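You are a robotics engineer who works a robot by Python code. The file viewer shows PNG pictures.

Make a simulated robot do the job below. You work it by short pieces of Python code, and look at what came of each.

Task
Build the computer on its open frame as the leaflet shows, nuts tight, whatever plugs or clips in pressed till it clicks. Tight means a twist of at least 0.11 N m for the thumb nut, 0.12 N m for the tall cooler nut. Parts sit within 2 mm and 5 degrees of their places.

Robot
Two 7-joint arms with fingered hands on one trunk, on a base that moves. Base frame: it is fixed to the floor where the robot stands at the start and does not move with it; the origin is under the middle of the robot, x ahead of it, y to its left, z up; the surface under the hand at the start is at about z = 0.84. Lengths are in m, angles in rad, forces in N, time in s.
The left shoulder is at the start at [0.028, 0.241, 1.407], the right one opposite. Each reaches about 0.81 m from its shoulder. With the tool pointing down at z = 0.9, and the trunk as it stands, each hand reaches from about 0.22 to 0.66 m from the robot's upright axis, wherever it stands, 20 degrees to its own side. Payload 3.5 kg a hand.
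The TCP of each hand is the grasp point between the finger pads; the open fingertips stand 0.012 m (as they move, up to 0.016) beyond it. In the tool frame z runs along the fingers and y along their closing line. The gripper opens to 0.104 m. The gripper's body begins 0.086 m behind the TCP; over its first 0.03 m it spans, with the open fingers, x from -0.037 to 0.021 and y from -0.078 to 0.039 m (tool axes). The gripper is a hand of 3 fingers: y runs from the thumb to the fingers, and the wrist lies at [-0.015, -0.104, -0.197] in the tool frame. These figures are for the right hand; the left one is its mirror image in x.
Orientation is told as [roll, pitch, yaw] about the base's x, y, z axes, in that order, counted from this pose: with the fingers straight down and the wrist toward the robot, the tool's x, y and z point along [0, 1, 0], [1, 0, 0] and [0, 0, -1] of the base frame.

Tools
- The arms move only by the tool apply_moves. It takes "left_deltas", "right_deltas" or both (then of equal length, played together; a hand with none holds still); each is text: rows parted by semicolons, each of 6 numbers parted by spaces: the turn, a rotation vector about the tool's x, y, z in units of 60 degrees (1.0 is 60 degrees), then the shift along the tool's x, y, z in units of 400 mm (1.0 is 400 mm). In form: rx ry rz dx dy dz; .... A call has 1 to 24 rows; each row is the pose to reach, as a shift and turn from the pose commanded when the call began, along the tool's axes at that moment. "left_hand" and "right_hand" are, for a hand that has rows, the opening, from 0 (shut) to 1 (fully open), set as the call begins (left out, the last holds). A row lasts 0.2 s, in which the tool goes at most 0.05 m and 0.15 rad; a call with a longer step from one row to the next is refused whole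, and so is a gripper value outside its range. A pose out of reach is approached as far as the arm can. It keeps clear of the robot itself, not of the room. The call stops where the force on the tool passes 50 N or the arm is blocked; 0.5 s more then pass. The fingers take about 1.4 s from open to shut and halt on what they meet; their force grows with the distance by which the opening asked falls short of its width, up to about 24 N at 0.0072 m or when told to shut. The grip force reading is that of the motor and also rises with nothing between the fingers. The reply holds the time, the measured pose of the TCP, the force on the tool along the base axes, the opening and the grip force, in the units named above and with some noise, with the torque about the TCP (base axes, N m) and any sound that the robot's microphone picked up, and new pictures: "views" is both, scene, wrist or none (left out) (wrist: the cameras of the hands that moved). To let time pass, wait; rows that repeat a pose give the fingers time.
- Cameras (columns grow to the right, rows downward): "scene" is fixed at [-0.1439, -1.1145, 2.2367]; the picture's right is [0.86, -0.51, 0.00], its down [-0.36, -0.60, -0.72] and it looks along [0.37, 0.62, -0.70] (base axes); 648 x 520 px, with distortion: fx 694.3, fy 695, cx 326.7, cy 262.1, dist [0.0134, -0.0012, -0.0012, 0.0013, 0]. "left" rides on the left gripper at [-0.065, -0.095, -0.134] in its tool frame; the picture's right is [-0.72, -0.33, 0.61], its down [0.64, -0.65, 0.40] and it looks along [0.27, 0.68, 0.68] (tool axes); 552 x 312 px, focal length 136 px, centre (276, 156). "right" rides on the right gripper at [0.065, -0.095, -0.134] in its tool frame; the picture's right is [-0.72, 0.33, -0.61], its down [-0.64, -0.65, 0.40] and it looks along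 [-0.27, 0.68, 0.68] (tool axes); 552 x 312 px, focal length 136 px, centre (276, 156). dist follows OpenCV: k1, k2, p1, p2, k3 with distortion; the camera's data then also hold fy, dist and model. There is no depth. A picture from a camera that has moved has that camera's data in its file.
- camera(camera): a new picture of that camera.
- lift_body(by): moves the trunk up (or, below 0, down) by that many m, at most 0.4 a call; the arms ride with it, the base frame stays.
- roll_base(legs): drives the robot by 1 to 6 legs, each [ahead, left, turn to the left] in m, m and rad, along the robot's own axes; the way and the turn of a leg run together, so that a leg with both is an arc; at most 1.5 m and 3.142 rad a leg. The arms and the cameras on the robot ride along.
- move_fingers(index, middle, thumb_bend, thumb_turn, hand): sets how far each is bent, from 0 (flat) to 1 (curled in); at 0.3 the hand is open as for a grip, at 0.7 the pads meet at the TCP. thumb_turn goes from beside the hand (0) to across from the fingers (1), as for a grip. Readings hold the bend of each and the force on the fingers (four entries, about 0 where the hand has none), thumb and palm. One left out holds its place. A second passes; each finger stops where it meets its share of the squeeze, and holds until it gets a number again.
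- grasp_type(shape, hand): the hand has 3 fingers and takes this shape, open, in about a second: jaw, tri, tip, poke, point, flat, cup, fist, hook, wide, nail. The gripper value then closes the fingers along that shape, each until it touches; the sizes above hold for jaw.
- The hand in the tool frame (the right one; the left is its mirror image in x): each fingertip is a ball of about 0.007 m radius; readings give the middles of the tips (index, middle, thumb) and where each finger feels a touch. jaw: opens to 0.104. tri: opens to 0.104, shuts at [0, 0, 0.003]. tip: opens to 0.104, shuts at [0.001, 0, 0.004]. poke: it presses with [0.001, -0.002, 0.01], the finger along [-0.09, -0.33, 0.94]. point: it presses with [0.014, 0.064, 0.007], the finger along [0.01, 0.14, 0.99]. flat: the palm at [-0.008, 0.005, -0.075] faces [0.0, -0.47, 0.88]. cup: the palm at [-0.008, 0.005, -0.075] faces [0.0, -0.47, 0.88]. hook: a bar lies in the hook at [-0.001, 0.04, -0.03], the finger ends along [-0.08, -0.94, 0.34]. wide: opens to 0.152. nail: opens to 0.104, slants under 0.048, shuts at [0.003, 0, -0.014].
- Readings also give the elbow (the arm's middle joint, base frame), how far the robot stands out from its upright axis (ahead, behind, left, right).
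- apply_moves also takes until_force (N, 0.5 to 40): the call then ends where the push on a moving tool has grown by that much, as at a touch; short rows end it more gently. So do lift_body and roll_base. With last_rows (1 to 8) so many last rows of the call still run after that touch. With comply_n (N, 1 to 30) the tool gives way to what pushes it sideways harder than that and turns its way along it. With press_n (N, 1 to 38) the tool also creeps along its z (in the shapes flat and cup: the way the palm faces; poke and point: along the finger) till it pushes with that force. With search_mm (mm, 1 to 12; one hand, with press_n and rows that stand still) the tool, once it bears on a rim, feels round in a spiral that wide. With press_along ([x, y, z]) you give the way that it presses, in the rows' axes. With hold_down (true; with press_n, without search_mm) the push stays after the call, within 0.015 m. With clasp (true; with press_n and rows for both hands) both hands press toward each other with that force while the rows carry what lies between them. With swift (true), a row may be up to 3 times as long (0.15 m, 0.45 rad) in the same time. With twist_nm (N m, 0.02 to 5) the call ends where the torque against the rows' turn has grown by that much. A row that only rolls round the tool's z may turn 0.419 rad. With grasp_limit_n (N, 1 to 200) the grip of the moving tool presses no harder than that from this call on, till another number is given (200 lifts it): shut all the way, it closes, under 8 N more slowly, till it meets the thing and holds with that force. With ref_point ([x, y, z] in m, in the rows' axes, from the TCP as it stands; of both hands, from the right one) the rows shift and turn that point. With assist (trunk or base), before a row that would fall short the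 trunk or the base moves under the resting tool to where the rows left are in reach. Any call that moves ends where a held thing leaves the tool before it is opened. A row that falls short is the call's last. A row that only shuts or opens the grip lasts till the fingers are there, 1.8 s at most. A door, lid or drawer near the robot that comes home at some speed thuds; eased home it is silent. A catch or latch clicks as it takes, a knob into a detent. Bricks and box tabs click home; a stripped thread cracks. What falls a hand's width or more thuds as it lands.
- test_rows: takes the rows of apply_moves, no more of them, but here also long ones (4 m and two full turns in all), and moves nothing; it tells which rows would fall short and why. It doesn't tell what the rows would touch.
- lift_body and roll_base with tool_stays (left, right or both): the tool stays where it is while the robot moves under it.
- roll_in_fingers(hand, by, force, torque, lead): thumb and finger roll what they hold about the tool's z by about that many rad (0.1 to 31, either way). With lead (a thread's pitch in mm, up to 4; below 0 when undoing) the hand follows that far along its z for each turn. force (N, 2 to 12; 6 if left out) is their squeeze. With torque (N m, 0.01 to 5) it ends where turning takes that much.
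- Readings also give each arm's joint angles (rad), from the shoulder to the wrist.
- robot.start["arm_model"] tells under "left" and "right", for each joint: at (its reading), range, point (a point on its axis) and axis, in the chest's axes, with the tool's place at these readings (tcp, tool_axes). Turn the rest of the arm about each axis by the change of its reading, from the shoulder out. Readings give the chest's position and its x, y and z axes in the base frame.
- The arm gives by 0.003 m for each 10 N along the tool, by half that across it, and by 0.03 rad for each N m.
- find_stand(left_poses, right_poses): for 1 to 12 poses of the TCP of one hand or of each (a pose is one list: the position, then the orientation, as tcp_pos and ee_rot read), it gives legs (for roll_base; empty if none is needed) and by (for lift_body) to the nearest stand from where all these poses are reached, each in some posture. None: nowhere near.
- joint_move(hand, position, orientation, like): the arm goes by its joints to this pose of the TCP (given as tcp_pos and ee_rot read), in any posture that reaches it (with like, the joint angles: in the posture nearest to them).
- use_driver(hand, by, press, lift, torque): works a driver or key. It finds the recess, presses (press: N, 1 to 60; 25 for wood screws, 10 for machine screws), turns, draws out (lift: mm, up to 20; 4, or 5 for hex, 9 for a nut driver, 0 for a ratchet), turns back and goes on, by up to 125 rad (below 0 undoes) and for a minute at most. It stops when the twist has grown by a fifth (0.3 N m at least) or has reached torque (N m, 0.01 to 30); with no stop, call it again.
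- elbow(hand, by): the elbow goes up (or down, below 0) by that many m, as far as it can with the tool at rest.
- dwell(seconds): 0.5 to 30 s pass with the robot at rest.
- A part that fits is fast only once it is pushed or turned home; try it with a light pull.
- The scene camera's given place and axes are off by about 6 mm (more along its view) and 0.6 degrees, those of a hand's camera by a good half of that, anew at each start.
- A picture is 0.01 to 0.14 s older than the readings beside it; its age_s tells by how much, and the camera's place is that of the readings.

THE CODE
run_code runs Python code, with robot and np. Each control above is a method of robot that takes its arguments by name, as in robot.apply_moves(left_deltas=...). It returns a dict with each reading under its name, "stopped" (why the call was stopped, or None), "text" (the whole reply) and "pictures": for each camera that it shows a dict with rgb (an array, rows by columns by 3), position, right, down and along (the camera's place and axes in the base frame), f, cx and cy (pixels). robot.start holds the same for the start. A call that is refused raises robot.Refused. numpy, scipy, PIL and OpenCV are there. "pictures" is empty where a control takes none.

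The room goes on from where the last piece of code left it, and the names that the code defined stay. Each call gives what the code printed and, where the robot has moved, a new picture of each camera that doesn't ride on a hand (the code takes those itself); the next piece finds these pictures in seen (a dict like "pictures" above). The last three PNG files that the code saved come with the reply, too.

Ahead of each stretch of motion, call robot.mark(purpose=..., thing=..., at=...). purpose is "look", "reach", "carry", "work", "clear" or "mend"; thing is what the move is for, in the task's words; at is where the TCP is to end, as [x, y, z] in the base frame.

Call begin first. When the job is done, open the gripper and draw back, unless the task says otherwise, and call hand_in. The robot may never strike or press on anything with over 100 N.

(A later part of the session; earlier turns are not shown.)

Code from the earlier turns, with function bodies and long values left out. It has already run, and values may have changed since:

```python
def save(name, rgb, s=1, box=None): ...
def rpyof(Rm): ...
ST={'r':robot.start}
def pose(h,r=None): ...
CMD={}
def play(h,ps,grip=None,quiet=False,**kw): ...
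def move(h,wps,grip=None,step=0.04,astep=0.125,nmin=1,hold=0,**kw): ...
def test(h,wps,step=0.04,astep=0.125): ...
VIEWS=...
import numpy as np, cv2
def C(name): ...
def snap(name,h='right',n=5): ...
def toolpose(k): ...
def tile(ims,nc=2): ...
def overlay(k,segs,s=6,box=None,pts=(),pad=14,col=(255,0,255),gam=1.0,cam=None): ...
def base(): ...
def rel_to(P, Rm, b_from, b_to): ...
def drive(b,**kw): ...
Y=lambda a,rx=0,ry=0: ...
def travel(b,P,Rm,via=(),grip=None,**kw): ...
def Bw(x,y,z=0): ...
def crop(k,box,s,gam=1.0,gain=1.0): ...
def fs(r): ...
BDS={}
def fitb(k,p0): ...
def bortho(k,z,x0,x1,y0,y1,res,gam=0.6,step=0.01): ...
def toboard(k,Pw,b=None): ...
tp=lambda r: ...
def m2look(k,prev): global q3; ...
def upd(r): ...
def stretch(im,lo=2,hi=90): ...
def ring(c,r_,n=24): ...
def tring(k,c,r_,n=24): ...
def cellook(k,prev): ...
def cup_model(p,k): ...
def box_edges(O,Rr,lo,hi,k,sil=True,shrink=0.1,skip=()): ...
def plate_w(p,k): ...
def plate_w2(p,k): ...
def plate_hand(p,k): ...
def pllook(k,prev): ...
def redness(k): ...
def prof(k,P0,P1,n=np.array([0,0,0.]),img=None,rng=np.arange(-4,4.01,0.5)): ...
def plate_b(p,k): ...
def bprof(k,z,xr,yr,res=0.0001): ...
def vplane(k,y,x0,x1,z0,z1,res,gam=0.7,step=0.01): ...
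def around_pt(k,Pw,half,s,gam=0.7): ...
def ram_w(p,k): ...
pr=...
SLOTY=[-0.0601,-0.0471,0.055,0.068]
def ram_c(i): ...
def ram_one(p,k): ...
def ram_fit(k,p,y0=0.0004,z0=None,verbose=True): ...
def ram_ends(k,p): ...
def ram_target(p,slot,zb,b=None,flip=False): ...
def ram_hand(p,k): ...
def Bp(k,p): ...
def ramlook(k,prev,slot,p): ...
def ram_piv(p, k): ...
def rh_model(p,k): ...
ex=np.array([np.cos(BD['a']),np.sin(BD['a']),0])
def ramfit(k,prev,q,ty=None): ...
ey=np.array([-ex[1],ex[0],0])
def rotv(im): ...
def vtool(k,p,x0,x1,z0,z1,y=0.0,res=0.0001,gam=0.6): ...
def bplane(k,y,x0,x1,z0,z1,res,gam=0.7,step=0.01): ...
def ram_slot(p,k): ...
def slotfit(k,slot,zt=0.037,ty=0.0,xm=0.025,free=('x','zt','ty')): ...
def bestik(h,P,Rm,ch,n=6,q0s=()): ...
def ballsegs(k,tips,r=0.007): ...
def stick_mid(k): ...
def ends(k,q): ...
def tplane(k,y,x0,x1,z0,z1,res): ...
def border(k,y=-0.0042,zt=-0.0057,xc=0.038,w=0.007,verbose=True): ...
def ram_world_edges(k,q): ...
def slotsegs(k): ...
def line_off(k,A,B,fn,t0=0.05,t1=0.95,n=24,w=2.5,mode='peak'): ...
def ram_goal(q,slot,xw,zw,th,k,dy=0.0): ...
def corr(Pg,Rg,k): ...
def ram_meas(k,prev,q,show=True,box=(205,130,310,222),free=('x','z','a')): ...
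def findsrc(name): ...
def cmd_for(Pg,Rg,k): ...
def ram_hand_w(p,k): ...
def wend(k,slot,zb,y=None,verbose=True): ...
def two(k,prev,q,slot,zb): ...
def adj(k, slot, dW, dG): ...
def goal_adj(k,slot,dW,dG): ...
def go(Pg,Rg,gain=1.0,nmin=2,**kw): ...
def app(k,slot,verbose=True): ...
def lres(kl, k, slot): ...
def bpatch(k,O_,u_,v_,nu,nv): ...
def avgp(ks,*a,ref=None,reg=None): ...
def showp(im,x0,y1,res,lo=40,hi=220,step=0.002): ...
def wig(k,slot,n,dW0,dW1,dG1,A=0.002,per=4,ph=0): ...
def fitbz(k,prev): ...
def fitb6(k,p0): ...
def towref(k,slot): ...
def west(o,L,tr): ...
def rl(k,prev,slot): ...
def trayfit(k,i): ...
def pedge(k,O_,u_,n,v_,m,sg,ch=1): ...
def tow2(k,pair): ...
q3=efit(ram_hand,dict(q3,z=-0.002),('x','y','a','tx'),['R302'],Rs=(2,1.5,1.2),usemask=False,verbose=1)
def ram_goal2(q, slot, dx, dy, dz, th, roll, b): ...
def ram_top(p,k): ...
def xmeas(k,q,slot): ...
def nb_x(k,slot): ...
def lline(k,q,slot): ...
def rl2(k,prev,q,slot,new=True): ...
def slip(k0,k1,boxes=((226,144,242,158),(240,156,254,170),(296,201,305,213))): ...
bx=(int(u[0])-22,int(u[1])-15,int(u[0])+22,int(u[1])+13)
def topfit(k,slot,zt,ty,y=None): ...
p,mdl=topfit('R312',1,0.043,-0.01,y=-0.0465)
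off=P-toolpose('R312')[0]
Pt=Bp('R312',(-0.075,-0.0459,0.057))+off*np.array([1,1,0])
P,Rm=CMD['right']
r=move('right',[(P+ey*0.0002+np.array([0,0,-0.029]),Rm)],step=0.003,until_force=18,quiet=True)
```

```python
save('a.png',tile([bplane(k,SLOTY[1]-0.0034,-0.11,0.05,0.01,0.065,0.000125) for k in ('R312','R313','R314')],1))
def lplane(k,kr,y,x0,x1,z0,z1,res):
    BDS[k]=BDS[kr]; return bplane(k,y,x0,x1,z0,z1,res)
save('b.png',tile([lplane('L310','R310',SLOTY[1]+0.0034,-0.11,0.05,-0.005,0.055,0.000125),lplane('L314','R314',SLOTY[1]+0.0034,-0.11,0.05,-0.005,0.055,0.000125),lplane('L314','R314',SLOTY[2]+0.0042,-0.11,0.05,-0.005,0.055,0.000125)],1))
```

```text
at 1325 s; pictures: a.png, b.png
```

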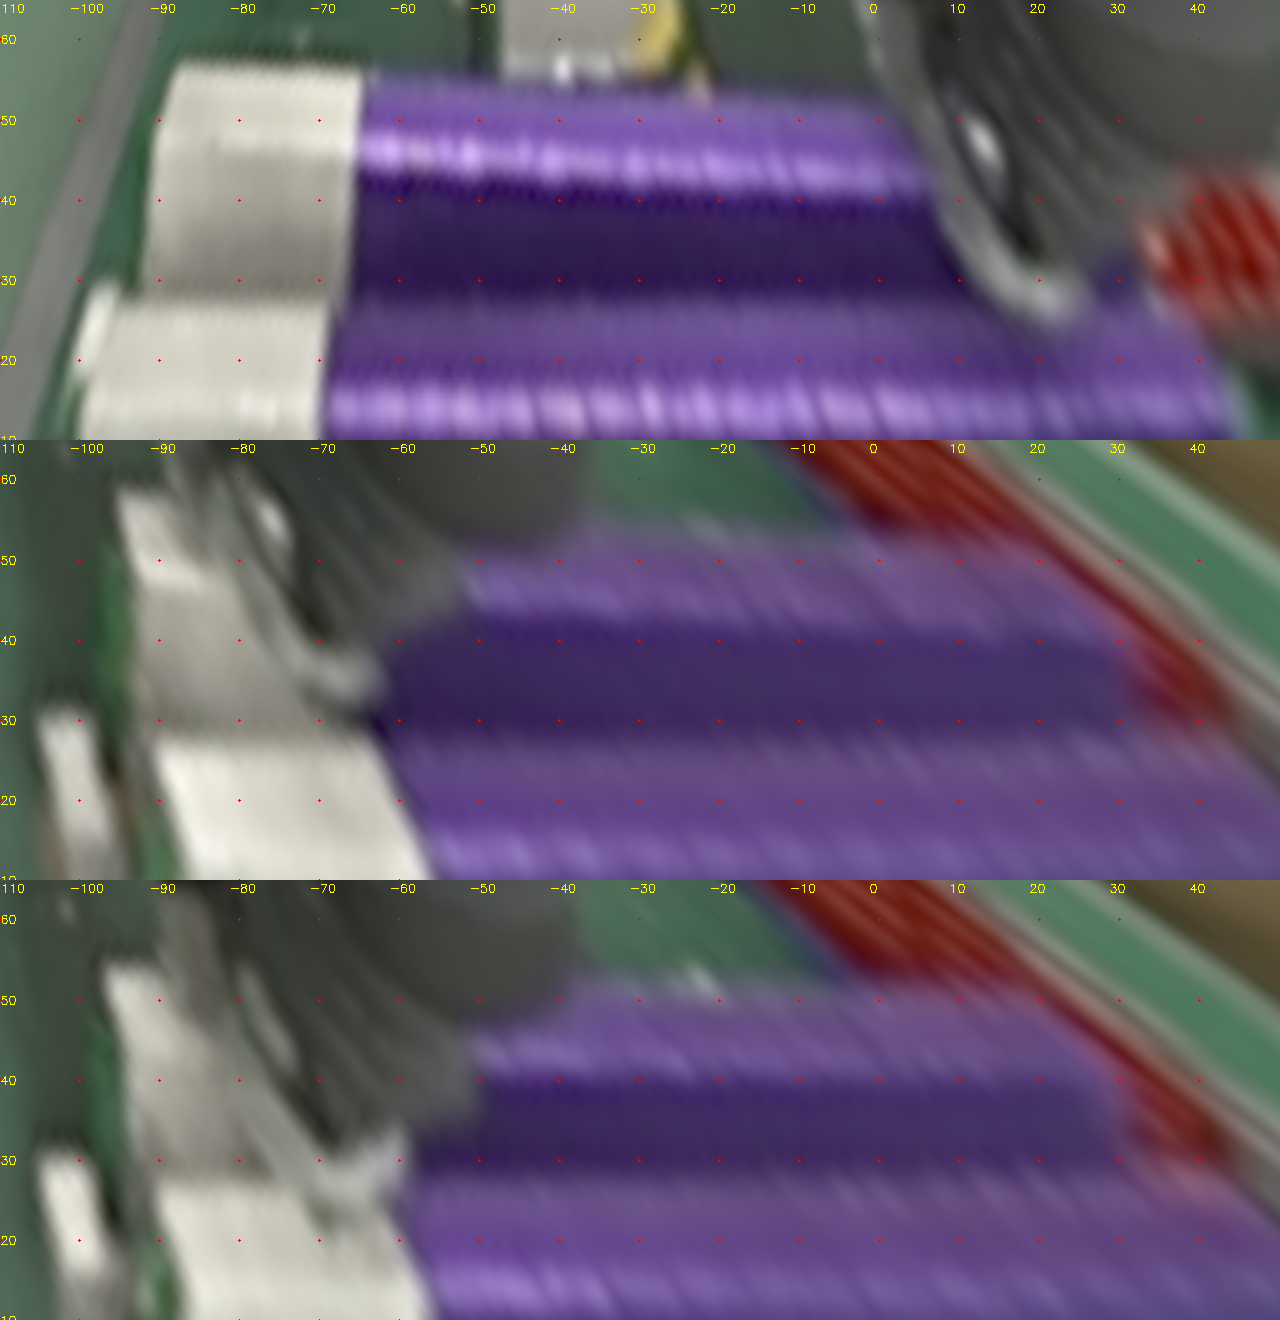

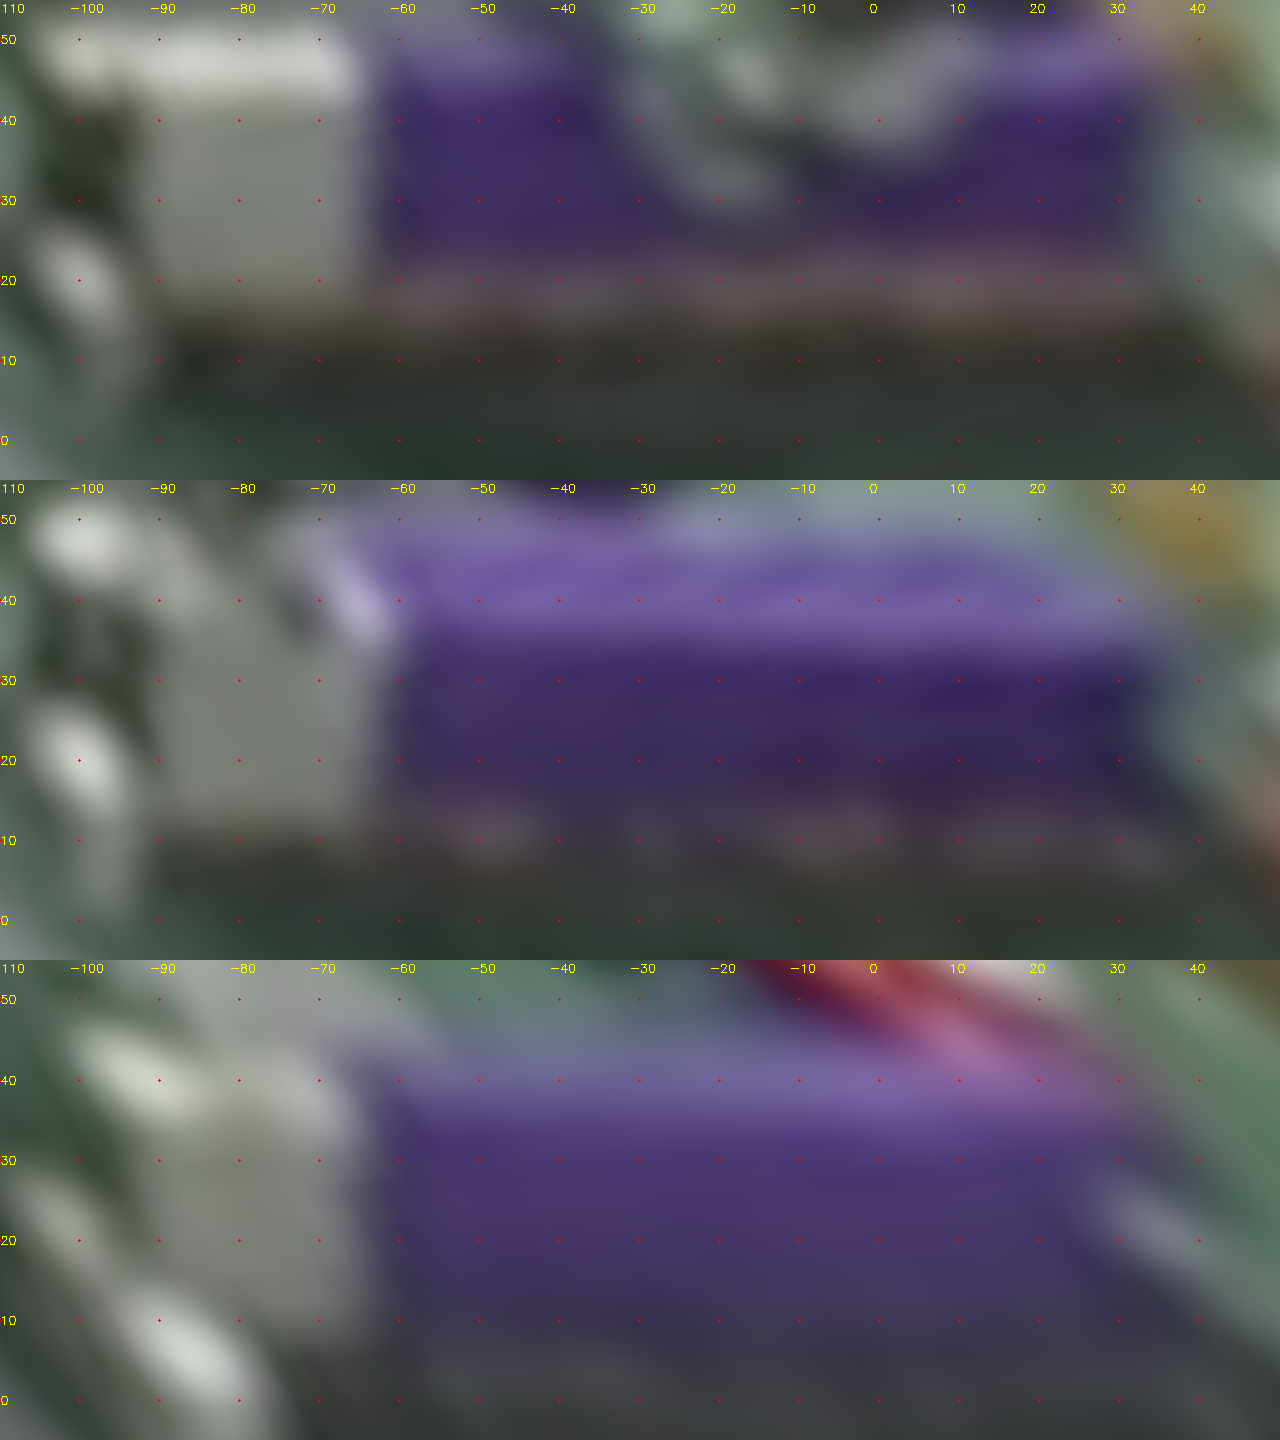

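```python
P,Rm=CMD['right']
Pt=Bp('R314',(-0.034,-0.0463,0.057)); Rt=Y(0.15)
robot.mark(purpose="work",thing="memory stick",at=list(Bw(-0.034,-0.0465,0.046)))
r=move('right',[(P+np.array([0,0,0.011]),Rm),(Pt+np.array([0,0,0.002]),Rt),(Pt,Rt)],step=0.012,astep=0.145,quiet=True); print(r['right_wrist_force'],r['stopped']); fs(r)
snap('R315'); fitb('R315',BDS['R314']); print(toboard('R315',toolpose('R315')[0]),BDS['R315']['x'],BDS['R315']['y'])
save('a.png',crop('R315',(215,110,345,240),8,gam=0.7))
```

```text
[1.0, -0.8, 0.1] None
   tips [[2.4, 4.1, 3.8], [-9.5, -3.2, -48.2], [-2.0, -7.9, 4.1]] T [0.01, -0.01, 0.01] touch []
[-0.0342 -0.0462  0.0559] 0.600070004385852 0.6000272484846039
at 1330 s; pictures: scene, a.png
```

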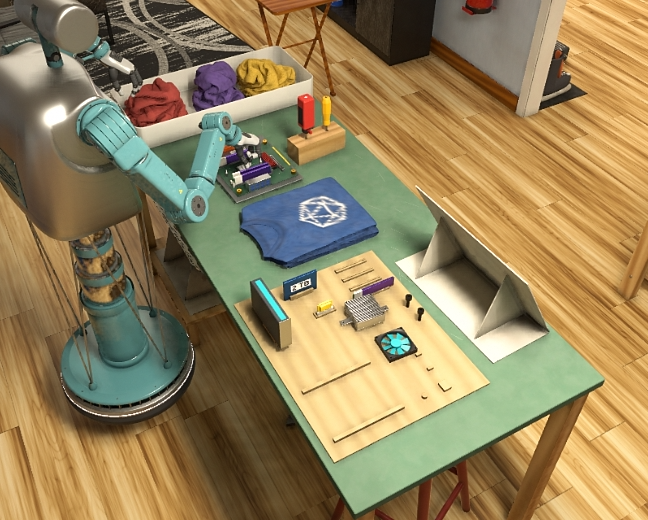

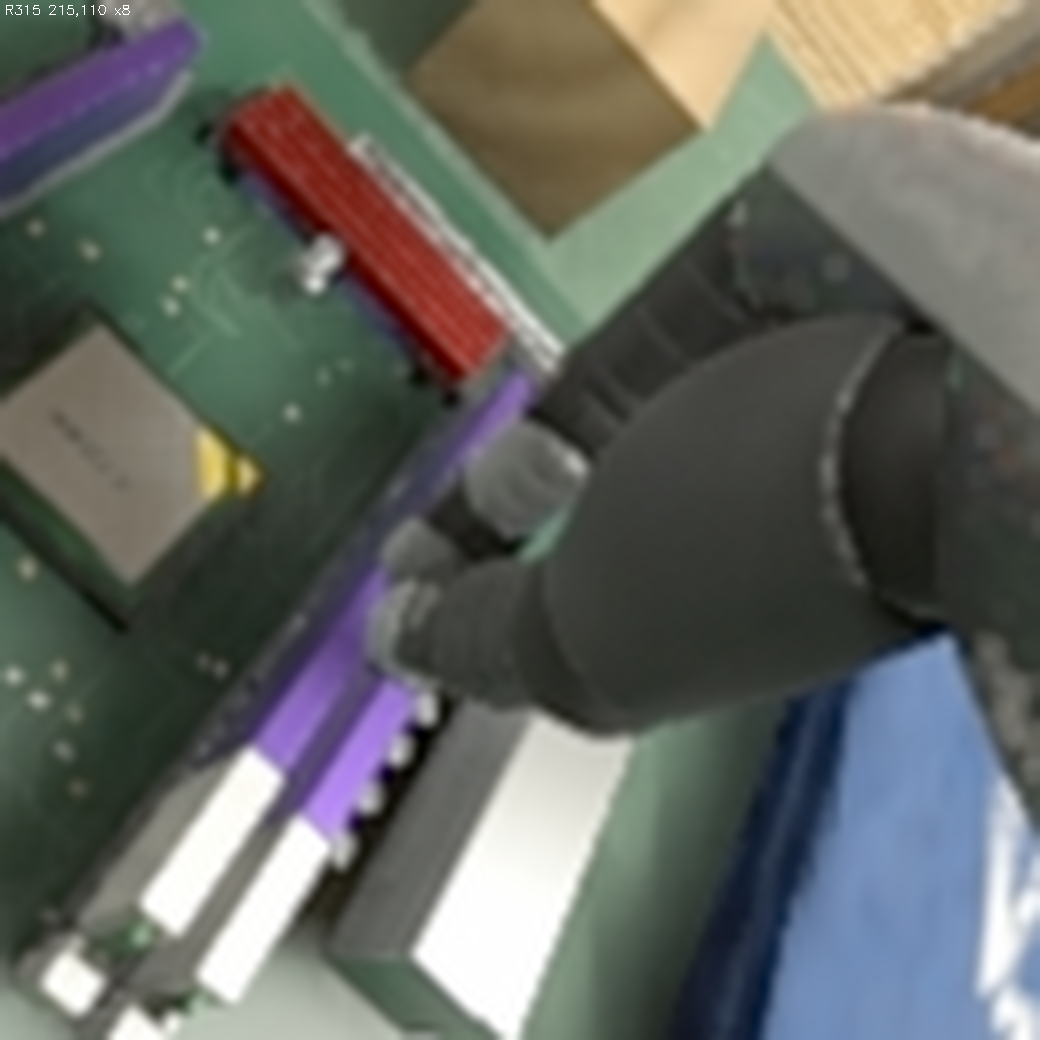

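```python
save('c.png',bortho('R315',0.038,-0.11,0.0,-0.075,-0.03,0.000125))
P,Rm=CMD['right']
r=move('right',[(P+ey*0.0004+np.array([0,0,-0.006]),Rm),(P+ey*0.0002+np.array([0,0,-0.030]),Rm)],step=0.003,until_force=22,quiet=True); fs(r); print(r['right_wrist_force'],r['stopped'])
snap('R316'); fitb('R316',BDS['R315']); print(toboard('R316',toolpose('R316')[0]))
save('a.png',crop('R316',(215,110,345,250),7,gam=0.7))
save('b.png',bortho('R316',0.0355,-0.11,0.0,-0.075,-0.03,0.000125))
```

```text
*** heard: snap
   tips [[2.4, 4.1, 3.8], [-9.0, -4.1, -47.2], [-2.0, -7.9, 4.1]] T [0.0, 0.04, -0.02] touch []
[0.4, -0.4, 3.0] stopped in row 9 (right hand): the force on the tool changed by as much as was asked; the commanded pose now lies on the row's line, as far along as the tool got
[-0.0327 -0.0454  0.0471]
at 1337 s; pictures: scene, c.png, a.png, b.png
```

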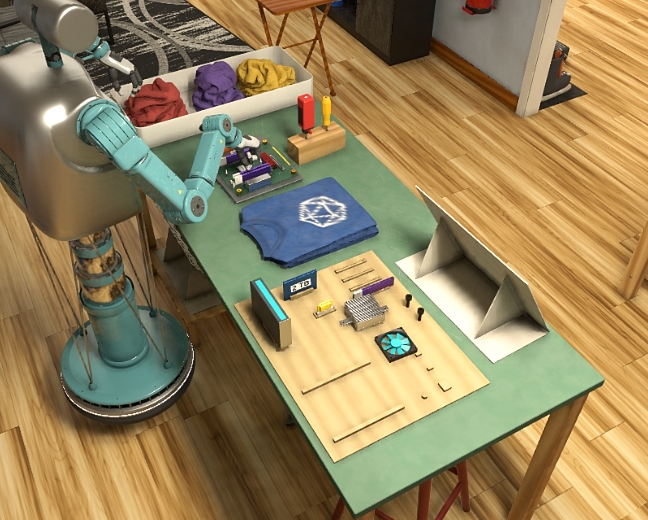

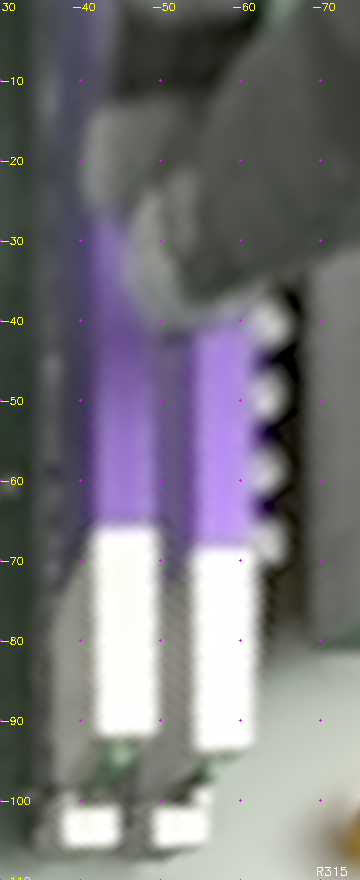

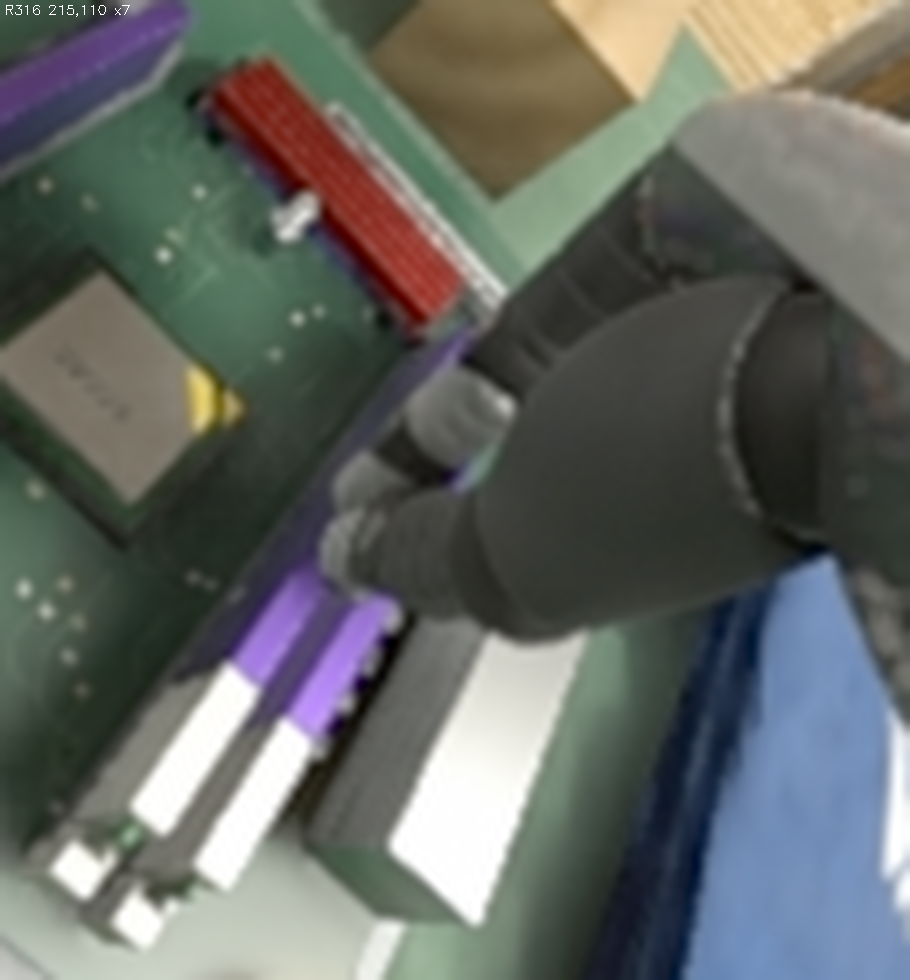

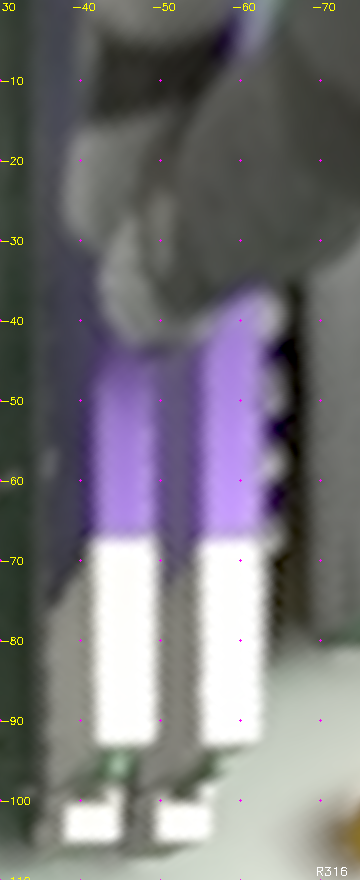

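```python
for n in ['travel','move','play','move2','trayfit','ram_goal2','rl2','tow2','adj','slip','ram_c','ram_hand','efit','fitb','upd','snap']:
    try:
        print(findsrc(n)[-1][1]); print('-----')
    except Exception as e: print(n,e)
print(base(), pose('right'))
```

```text
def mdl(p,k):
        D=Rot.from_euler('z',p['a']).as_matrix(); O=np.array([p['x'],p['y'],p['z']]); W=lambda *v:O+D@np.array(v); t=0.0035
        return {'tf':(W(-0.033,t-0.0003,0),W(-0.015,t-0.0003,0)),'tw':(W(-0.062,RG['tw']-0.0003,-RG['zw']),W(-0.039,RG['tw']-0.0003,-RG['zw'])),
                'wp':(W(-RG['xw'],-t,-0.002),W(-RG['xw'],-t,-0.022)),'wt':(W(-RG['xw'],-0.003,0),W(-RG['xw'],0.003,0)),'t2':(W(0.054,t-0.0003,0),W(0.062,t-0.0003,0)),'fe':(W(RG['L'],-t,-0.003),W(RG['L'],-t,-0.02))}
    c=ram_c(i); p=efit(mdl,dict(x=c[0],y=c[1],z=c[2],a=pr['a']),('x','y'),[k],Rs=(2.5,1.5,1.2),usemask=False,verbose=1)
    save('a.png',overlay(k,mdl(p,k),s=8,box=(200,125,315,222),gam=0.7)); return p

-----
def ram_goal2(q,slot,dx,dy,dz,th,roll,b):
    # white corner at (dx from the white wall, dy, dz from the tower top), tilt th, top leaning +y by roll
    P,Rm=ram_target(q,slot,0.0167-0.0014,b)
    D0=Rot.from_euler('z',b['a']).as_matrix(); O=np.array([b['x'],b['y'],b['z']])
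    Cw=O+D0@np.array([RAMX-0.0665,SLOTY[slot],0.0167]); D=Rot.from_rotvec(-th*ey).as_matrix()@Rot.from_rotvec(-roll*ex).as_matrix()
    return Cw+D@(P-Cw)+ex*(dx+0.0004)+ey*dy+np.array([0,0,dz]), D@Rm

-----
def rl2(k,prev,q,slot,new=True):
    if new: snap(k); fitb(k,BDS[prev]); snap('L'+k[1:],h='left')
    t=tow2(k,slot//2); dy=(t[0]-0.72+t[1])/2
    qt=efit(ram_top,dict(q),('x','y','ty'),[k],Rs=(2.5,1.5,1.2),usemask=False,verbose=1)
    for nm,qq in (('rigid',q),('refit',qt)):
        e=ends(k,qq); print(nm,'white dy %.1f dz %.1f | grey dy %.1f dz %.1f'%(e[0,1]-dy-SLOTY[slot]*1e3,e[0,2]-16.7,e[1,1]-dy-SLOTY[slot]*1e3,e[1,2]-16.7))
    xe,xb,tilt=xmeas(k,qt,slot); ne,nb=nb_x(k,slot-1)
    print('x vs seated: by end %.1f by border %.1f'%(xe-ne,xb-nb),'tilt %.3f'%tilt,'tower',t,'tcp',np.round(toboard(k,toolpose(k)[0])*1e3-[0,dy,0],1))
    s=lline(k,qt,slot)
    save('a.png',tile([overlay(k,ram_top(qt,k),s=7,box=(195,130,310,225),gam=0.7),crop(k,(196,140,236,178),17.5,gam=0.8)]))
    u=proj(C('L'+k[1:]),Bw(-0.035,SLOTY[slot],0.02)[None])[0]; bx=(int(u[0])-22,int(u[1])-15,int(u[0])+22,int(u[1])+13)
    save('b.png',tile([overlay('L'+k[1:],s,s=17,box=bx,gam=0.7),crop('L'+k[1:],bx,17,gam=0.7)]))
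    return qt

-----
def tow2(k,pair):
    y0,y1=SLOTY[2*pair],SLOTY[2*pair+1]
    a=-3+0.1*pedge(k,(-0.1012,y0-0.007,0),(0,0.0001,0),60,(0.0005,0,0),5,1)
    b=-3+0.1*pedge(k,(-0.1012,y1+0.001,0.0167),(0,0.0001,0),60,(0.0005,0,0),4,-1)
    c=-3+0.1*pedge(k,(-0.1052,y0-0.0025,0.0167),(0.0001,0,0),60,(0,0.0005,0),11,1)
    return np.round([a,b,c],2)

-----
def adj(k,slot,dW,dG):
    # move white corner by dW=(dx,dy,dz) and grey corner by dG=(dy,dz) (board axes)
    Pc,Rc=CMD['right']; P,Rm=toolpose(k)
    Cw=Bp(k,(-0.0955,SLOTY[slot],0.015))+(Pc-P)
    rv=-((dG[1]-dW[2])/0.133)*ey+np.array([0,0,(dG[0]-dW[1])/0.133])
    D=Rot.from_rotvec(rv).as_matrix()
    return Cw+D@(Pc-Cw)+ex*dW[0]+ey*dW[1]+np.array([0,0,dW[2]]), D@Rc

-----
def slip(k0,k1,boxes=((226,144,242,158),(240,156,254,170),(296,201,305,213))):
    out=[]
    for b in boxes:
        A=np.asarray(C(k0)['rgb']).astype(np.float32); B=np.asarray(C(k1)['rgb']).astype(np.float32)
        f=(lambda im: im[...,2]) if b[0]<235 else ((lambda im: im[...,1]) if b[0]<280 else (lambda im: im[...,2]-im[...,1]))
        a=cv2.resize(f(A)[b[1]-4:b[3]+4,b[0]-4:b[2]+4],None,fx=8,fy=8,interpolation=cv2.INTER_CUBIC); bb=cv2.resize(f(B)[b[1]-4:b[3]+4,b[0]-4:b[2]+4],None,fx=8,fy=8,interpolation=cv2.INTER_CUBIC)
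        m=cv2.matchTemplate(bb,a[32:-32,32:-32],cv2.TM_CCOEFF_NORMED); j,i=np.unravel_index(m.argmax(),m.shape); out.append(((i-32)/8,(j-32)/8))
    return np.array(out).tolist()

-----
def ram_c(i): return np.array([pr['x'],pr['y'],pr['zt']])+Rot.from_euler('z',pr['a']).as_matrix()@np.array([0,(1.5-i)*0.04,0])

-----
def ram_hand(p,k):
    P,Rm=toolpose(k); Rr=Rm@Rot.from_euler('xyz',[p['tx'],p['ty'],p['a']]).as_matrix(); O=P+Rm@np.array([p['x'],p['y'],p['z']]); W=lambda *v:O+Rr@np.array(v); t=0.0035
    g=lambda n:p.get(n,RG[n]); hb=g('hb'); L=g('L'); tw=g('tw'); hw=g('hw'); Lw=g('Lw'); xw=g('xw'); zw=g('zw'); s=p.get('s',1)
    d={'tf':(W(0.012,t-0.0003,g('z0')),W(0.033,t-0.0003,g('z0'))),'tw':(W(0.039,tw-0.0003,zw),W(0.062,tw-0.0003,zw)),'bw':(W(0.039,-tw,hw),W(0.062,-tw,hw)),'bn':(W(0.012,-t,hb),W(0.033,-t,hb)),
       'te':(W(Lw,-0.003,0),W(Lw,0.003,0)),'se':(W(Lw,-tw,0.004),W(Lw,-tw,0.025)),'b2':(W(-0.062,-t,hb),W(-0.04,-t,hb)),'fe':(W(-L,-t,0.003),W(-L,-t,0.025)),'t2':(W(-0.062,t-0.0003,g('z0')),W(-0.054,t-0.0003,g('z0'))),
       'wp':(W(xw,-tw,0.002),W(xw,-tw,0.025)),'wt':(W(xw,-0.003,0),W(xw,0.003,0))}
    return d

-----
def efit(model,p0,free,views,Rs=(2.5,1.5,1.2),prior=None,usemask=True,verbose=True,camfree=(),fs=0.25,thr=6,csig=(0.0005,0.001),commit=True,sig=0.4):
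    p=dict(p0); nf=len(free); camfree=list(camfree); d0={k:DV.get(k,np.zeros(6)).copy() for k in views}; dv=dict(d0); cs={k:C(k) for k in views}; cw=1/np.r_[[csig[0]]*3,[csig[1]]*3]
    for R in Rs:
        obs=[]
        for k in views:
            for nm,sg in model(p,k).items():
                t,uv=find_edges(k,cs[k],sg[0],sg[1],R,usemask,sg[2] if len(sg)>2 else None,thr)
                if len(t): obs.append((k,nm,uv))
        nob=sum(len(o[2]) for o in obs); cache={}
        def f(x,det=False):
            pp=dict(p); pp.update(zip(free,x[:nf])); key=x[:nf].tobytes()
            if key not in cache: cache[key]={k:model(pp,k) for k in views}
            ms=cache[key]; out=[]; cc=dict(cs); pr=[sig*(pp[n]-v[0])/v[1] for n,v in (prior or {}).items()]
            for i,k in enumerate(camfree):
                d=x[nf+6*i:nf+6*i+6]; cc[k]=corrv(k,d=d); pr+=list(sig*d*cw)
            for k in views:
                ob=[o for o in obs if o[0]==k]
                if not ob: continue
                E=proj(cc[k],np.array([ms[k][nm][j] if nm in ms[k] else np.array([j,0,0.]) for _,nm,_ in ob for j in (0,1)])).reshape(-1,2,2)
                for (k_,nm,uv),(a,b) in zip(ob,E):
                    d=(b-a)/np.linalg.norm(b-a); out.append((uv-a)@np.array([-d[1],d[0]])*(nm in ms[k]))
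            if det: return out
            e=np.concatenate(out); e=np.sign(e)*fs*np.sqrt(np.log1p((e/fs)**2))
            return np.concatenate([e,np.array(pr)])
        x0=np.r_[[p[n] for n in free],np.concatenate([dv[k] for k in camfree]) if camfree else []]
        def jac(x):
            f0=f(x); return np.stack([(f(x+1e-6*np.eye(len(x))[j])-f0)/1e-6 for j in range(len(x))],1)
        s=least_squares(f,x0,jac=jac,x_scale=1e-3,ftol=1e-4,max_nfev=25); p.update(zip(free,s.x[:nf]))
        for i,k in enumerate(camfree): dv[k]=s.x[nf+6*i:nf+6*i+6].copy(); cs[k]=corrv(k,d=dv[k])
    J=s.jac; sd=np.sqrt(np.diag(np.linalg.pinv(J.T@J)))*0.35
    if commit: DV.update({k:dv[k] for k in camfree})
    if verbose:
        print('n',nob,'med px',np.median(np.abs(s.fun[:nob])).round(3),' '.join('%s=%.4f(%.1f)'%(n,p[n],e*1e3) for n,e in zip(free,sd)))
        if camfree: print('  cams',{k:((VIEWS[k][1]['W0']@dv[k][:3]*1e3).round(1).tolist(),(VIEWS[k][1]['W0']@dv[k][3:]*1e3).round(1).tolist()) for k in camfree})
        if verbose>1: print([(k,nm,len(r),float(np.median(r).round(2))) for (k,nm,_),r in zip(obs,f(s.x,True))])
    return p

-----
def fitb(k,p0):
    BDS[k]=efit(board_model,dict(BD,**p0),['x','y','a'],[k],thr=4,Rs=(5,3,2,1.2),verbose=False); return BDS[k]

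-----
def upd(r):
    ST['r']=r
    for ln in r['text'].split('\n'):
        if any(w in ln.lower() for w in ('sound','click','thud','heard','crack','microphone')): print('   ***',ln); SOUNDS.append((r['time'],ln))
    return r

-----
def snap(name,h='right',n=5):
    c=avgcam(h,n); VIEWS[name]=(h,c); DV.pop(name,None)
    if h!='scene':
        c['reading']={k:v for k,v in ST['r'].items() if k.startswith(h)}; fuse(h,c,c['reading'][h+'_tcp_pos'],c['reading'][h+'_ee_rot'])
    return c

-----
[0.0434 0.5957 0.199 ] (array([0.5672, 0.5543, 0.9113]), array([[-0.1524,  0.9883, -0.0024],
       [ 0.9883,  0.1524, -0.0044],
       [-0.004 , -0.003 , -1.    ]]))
at 1337 s; pictures: none, as the robot has not moved
```

```python
for n in ['travel','move','play','move2','play2','drive','rel_to','test','chk','brief','fs','sync']:
    try:
        s=findsrc(n); print(n,len(s)); print(s[-1][1][:1800]); print('-----')
    except Exception as e: print(n,e)
import inspect
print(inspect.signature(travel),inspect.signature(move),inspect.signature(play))
```

```text
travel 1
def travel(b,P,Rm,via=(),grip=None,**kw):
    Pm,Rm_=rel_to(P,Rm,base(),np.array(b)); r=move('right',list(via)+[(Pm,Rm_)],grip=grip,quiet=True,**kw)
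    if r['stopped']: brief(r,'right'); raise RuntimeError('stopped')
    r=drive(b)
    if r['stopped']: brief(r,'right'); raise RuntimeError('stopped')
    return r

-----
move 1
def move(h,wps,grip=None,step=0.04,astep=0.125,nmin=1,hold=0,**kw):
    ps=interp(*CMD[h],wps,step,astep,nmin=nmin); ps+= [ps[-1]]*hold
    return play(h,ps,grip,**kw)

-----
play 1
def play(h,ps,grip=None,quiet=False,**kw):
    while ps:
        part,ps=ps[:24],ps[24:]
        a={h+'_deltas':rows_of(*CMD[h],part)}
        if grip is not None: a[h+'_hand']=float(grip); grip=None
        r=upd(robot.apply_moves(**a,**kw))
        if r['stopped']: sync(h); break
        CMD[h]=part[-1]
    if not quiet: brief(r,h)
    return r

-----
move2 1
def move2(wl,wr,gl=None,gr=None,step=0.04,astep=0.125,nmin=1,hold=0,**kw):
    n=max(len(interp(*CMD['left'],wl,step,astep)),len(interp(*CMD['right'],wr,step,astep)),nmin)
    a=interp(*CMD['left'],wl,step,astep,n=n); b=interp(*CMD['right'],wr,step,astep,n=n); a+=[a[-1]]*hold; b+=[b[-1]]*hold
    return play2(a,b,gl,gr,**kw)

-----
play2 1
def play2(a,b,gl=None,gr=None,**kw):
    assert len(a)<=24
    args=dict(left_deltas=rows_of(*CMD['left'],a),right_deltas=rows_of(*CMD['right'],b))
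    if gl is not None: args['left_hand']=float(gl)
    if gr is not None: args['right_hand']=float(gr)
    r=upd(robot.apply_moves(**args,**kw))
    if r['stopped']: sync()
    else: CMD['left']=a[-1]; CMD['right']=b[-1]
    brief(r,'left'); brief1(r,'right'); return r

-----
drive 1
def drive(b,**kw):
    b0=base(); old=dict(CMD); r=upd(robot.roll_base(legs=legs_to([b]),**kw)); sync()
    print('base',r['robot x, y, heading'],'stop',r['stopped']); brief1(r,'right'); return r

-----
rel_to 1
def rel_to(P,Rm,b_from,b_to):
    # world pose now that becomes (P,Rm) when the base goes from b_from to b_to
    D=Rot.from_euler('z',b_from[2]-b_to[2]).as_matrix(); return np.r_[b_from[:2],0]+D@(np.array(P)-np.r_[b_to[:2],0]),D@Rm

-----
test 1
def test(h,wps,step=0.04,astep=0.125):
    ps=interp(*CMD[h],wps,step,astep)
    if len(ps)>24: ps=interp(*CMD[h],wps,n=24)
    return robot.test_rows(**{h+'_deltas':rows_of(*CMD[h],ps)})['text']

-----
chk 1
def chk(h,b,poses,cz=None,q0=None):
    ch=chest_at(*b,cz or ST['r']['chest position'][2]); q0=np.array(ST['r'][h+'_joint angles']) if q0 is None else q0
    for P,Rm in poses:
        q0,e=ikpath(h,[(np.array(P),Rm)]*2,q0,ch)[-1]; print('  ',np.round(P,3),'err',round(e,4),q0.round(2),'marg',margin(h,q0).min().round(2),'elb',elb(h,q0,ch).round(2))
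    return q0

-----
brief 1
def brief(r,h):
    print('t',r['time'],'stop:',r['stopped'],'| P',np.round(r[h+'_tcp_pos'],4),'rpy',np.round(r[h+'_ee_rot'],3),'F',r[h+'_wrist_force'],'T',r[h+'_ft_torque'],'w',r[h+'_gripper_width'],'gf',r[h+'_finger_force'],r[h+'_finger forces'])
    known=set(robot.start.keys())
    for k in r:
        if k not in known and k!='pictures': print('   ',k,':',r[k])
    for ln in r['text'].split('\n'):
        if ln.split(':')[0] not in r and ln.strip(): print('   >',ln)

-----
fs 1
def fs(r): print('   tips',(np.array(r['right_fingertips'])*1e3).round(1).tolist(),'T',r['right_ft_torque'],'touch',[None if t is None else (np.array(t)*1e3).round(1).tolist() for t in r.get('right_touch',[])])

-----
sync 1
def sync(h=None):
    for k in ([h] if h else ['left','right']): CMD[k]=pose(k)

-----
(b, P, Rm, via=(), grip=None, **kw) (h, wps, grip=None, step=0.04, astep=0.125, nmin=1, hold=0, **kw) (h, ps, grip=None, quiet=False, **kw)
at 1337 s; pictures: none, as the robot has not moved
```

```python
for k in ['R297','R298','R299','R300','R301','R302','R303','R304','R305']:
    try:
        P,Rm=toolpose(k); print(k,P.round(4),np.round(rpyof(Rm),3),VIEWS[k][1]['reading'].get('right_gripper_width'))
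    except Exception as e: print(k,e)
print(ram_c(2),ram_c(3),pr, q3)
bT=np.array([0.06,0.14,0.15])
Pp=ram_c(3)+[0.001,0,0.045]; Rp=Y(np.pi/2+pr['a'])
Pm,Rm_=rel_to(np.r_[Pp[:2],0.945],Rp,base(),bT); print(Pm,rpyof(Rm_))
P0,R0=CMD['right']
print(test('right',[(P0+[0,0,0.035],R0),(Pm,Rm_)]))
```

```text
R297 [0.5734 0.656  0.8917] [-0.018 -0.006  1.596] 0.0005
R298 [0.5703 0.6515 0.9429] [0.007 0.008 1.597] 0.0174
R299 [ 0.639  -0.0186  0.8914] [-0.001 -0.001  1.55 ] 0.0162
R300 [ 0.6415 -0.0183  0.8818] [-0.001 -0.001  1.548] 0.0162
R301 [ 0.6424 -0.0181  0.8804] [-0.002 -0.001  1.548] 0.0043
R302 [0.5882 0.1059 0.9501] [-0.002  0.     1.547] 0.004
R303 [0.5744 0.5546 0.9171] [-0.018  0.064  1.571] 0.004
R304 [0.5732 0.5555 0.9156] [-0.019  0.063  1.572] 0.004
R305 [0.5716 0.555  0.9121] [-0.018  0.062  1.579] 0.004
[ 0.6405 -0.0191  0.8804] [ 0.6398 -0.0591  0.8804] {'x': np.float64(0.6408892725654296), 'y': np.float64(0.000904692530373884), 'a': np.float64(-0.018964231606868172), 'd': 0.04, 'L': np.float64(0.12794419440730972), 't': np.float64(0.006769291087681022), 'zt': np.float64(0.8803557659401803), 'zb': 0.853} {'x': 0.0018, 'y': np.float64(-7.679672547834526e-06), 'z': -0.002, 'a': np.float64(-0.02521587009429352), 'tx': np.float64(0.03361322643174838), 'ty': 0.0}
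[0.6332 0.4253 0.945 ] [0.     0.     1.6008]
every row is in reach
right fingertips at the last pose, as now bent (base frame): [[0.63, 0.427, 0.938], [0.641, 0.421, 0.989], [0.635, 0.417, 0.939]]
at 1339 s; pictures: scene
```

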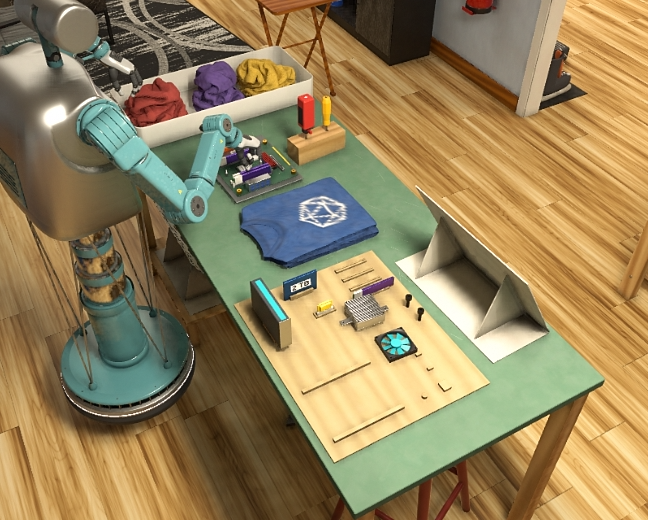

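```python
robot.mark(purpose="reach",thing="memory stick",at=[0.641,-0.059,0.881])
P0,R0=CMD['right']
r=travel(bT,np.r_[Pp[:2],0.945],Rp,via=[(P0+[0,0,0.02],R0),(P0+[0.003,-0.01,0.04],Y(0.35))],grip=0.15)
r=move('right',[(np.r_[Pp[:2],0.905],Rp)],step=0.025,until_force=6)
snap('R317'); save('c.png',C('R317')['rgb'])
pt=trayfit('R317',3)
```

```text
base [0.0642, 0.1428, 0.148] stop None
    right P [ 0.6394 -0.0578  0.9435] rpy [-0.005  0.     1.554] F [-0.6, -1.8, -0.5] T [-0.01, 0.0, 0.0] w 0.0157 gf 0.1 [0.0, 0.0, 0.0, 0.1, 0.0, 0.1]
t 1348.4 stop: None | P [ 0.6403 -0.0587  0.9039] rpy [ 0.007 -0.002  1.397] F [-0.7, 0.0, -0.6] T [0.0, -0.01, 0.01] w 0.0157 gf 0.1 [0.1, 0.0, 0.0, 0.0, 0.1, 0.0]
    right joints allow a turn about the tool's z of : [3.491, -0.524]
n 21 med px 0.226 x=0.6392(0.3) y=-0.0612(0.2)
at 1348 s; pictures: scene, c.png, a.png
```

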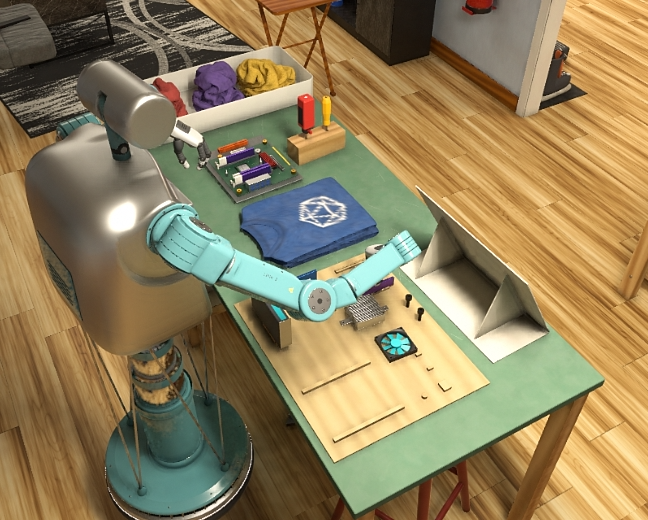

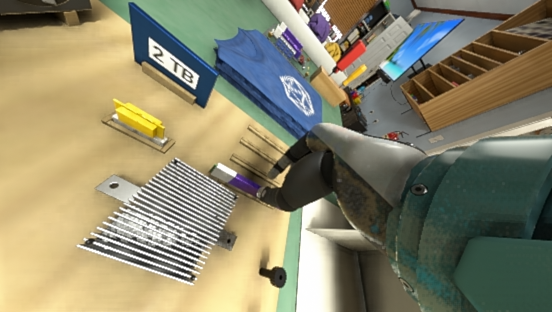

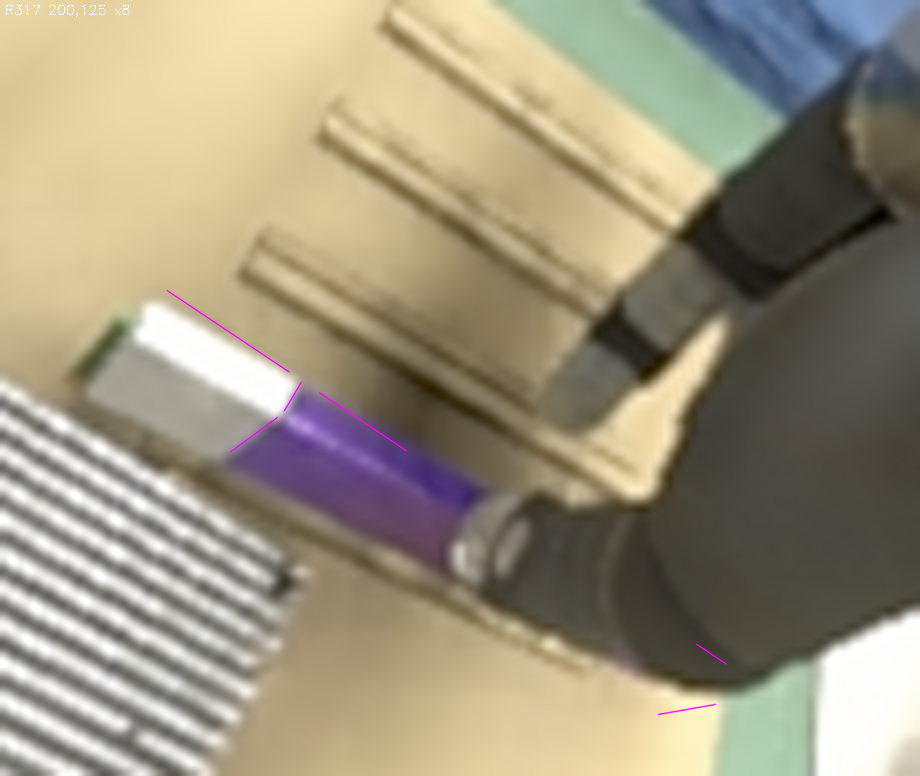

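```python
print(ST['r']['text'])
print(CMD['right'][0],rpyof(CMD['right'][1]))
print(rpyof(toolpose('R317')[1]))
print(test('right',[(np.r_[Pp[:2],0.881],Rp)]))
```

```text
time: 1348.4
left_tcp_pos: [0.3559, 0.4622, 1.0495]
left_ee_rot: [0.003, 0.003, -0.57]
left_wrist_force: [0.4, 0.7, 0.1]
left_ft_torque: [-0.01, -0.01, 0.03]
left_gripper_width: 0.0205
left_finger_force: 0.1
left_shape: jaw
left_bend: [0.62, 0.62, 0.62, 1.0]
left_finger forces: [0.1, 0.0, 0.0, 0.0, 0.0, 0.0]
left_fingertips: [[-0.0057, 0.018, 0.0041], [0.0118, 0.0177, 0.0039], [0.0008, -0.0182, 0.004]]
left_joint angles: [0.089, 0.759, 0.241, 2.443, 1.183, -1.669, -0.093]
left_elbow: [0.0723, 0.5963, 1.0675]
right_tcp_pos: [0.6403, -0.0587, 0.9039]
right_ee_rot: [0.007, -0.002, 1.397]
right_wrist_force: [-0.7, 0.0, -0.6]
right_ft_torque: [0.0, -0.01, 0.01]
right_gripper_width: 0.0157
right_finger_force: 0.1
right_shape: tip
right_bend: [0.63, 0.93, 0.63, 1.0]
right_finger forces: [0.1, 0.0, 0.0, 0.0, 0.1, 0.0]
right_fingertips: [[0.0001, 0.0149, 0.004], [-0.009, -0.0041, -0.0472], [0.0004, -0.016, 0.0031]]
right_joint angles: [0.817, 0.536, -0.443, 1.035, 1.29, -1.403, -1.22]
right_elbow: [0.3584, -0.2032, 1.1051]
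right joints allow a turn about the tool's z of: [3.491, -0.524]
trunk travel left (down, up): [-0.378, 0.376]
robot x, y, heading: [0.0642, 0.1423, 0.148]
stands out: [0.579, 0.24, 0.529, 0.456]
chest position: [0.0873, 0.1434, 1.2845]
chest axes: [[0.9863, 0.1477, -0.0733], [-0.1481, 0.989, 0.0], [0.0725, 0.0109, 0.9973]]
[ 0.6408 -0.0591  0.905 ] [ 0.0044 -0.0024  1.3988]
[ 0.0094 -0.0019  1.3209]
every row is in reach
right fingertips at the last pose, as now bent (base frame): [[0.643, -0.044, 0.876], [0.649, -0.064, 0.927], [0.638, -0.074, 0.877]]
at 1348 s; pictures: scene
```

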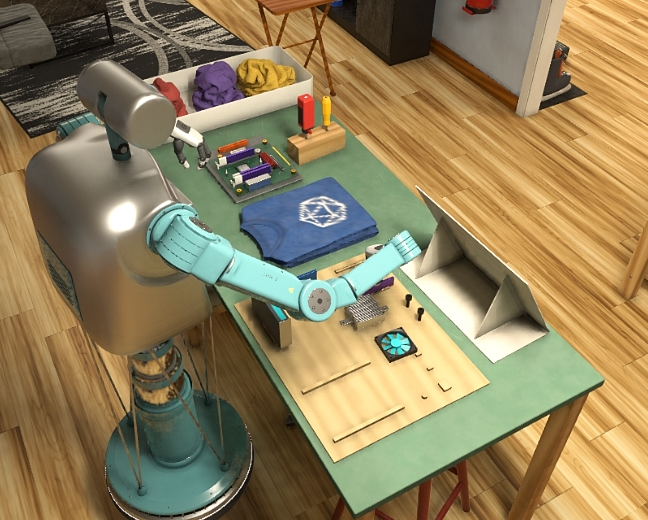

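```python
print(rpyof(Rp),Pp,pr['a'])
for n in ['fuse','toolpose','interp','rows_of','Y','pose','Rof','rpyof','avgcam']:
    s=findsrc(n); print(n,len(s)); print(s[-1][1][:2000]); print('-----')
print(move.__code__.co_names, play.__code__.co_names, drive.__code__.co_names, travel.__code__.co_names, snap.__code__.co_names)
```

```text
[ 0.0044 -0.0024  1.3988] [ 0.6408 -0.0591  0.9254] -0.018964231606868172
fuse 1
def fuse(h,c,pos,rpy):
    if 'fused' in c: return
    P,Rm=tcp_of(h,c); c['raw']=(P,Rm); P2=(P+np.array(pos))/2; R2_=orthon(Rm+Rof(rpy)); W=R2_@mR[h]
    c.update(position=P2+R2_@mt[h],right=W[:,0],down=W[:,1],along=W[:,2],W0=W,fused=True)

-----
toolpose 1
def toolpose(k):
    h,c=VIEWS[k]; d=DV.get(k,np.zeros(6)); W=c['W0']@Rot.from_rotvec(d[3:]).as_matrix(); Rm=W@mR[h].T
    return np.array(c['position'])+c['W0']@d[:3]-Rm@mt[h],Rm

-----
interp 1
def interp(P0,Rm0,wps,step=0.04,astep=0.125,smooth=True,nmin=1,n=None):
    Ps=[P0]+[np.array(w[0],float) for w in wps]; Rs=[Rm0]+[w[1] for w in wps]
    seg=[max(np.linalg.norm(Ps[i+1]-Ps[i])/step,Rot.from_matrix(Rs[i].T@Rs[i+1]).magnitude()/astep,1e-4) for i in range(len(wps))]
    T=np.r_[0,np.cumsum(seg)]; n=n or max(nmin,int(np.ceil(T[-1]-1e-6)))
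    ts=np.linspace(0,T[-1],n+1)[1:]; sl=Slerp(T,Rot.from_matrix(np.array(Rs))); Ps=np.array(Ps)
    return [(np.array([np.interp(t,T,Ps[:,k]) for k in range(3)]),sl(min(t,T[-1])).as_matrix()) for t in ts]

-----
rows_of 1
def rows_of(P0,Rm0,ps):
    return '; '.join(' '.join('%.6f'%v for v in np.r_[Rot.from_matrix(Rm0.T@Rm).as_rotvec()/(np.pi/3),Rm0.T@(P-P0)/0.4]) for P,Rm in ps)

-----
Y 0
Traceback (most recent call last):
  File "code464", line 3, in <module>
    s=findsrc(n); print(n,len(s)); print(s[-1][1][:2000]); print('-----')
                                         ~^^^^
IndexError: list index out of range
at 1348 s; pictures: none, as the robot has not moved
```

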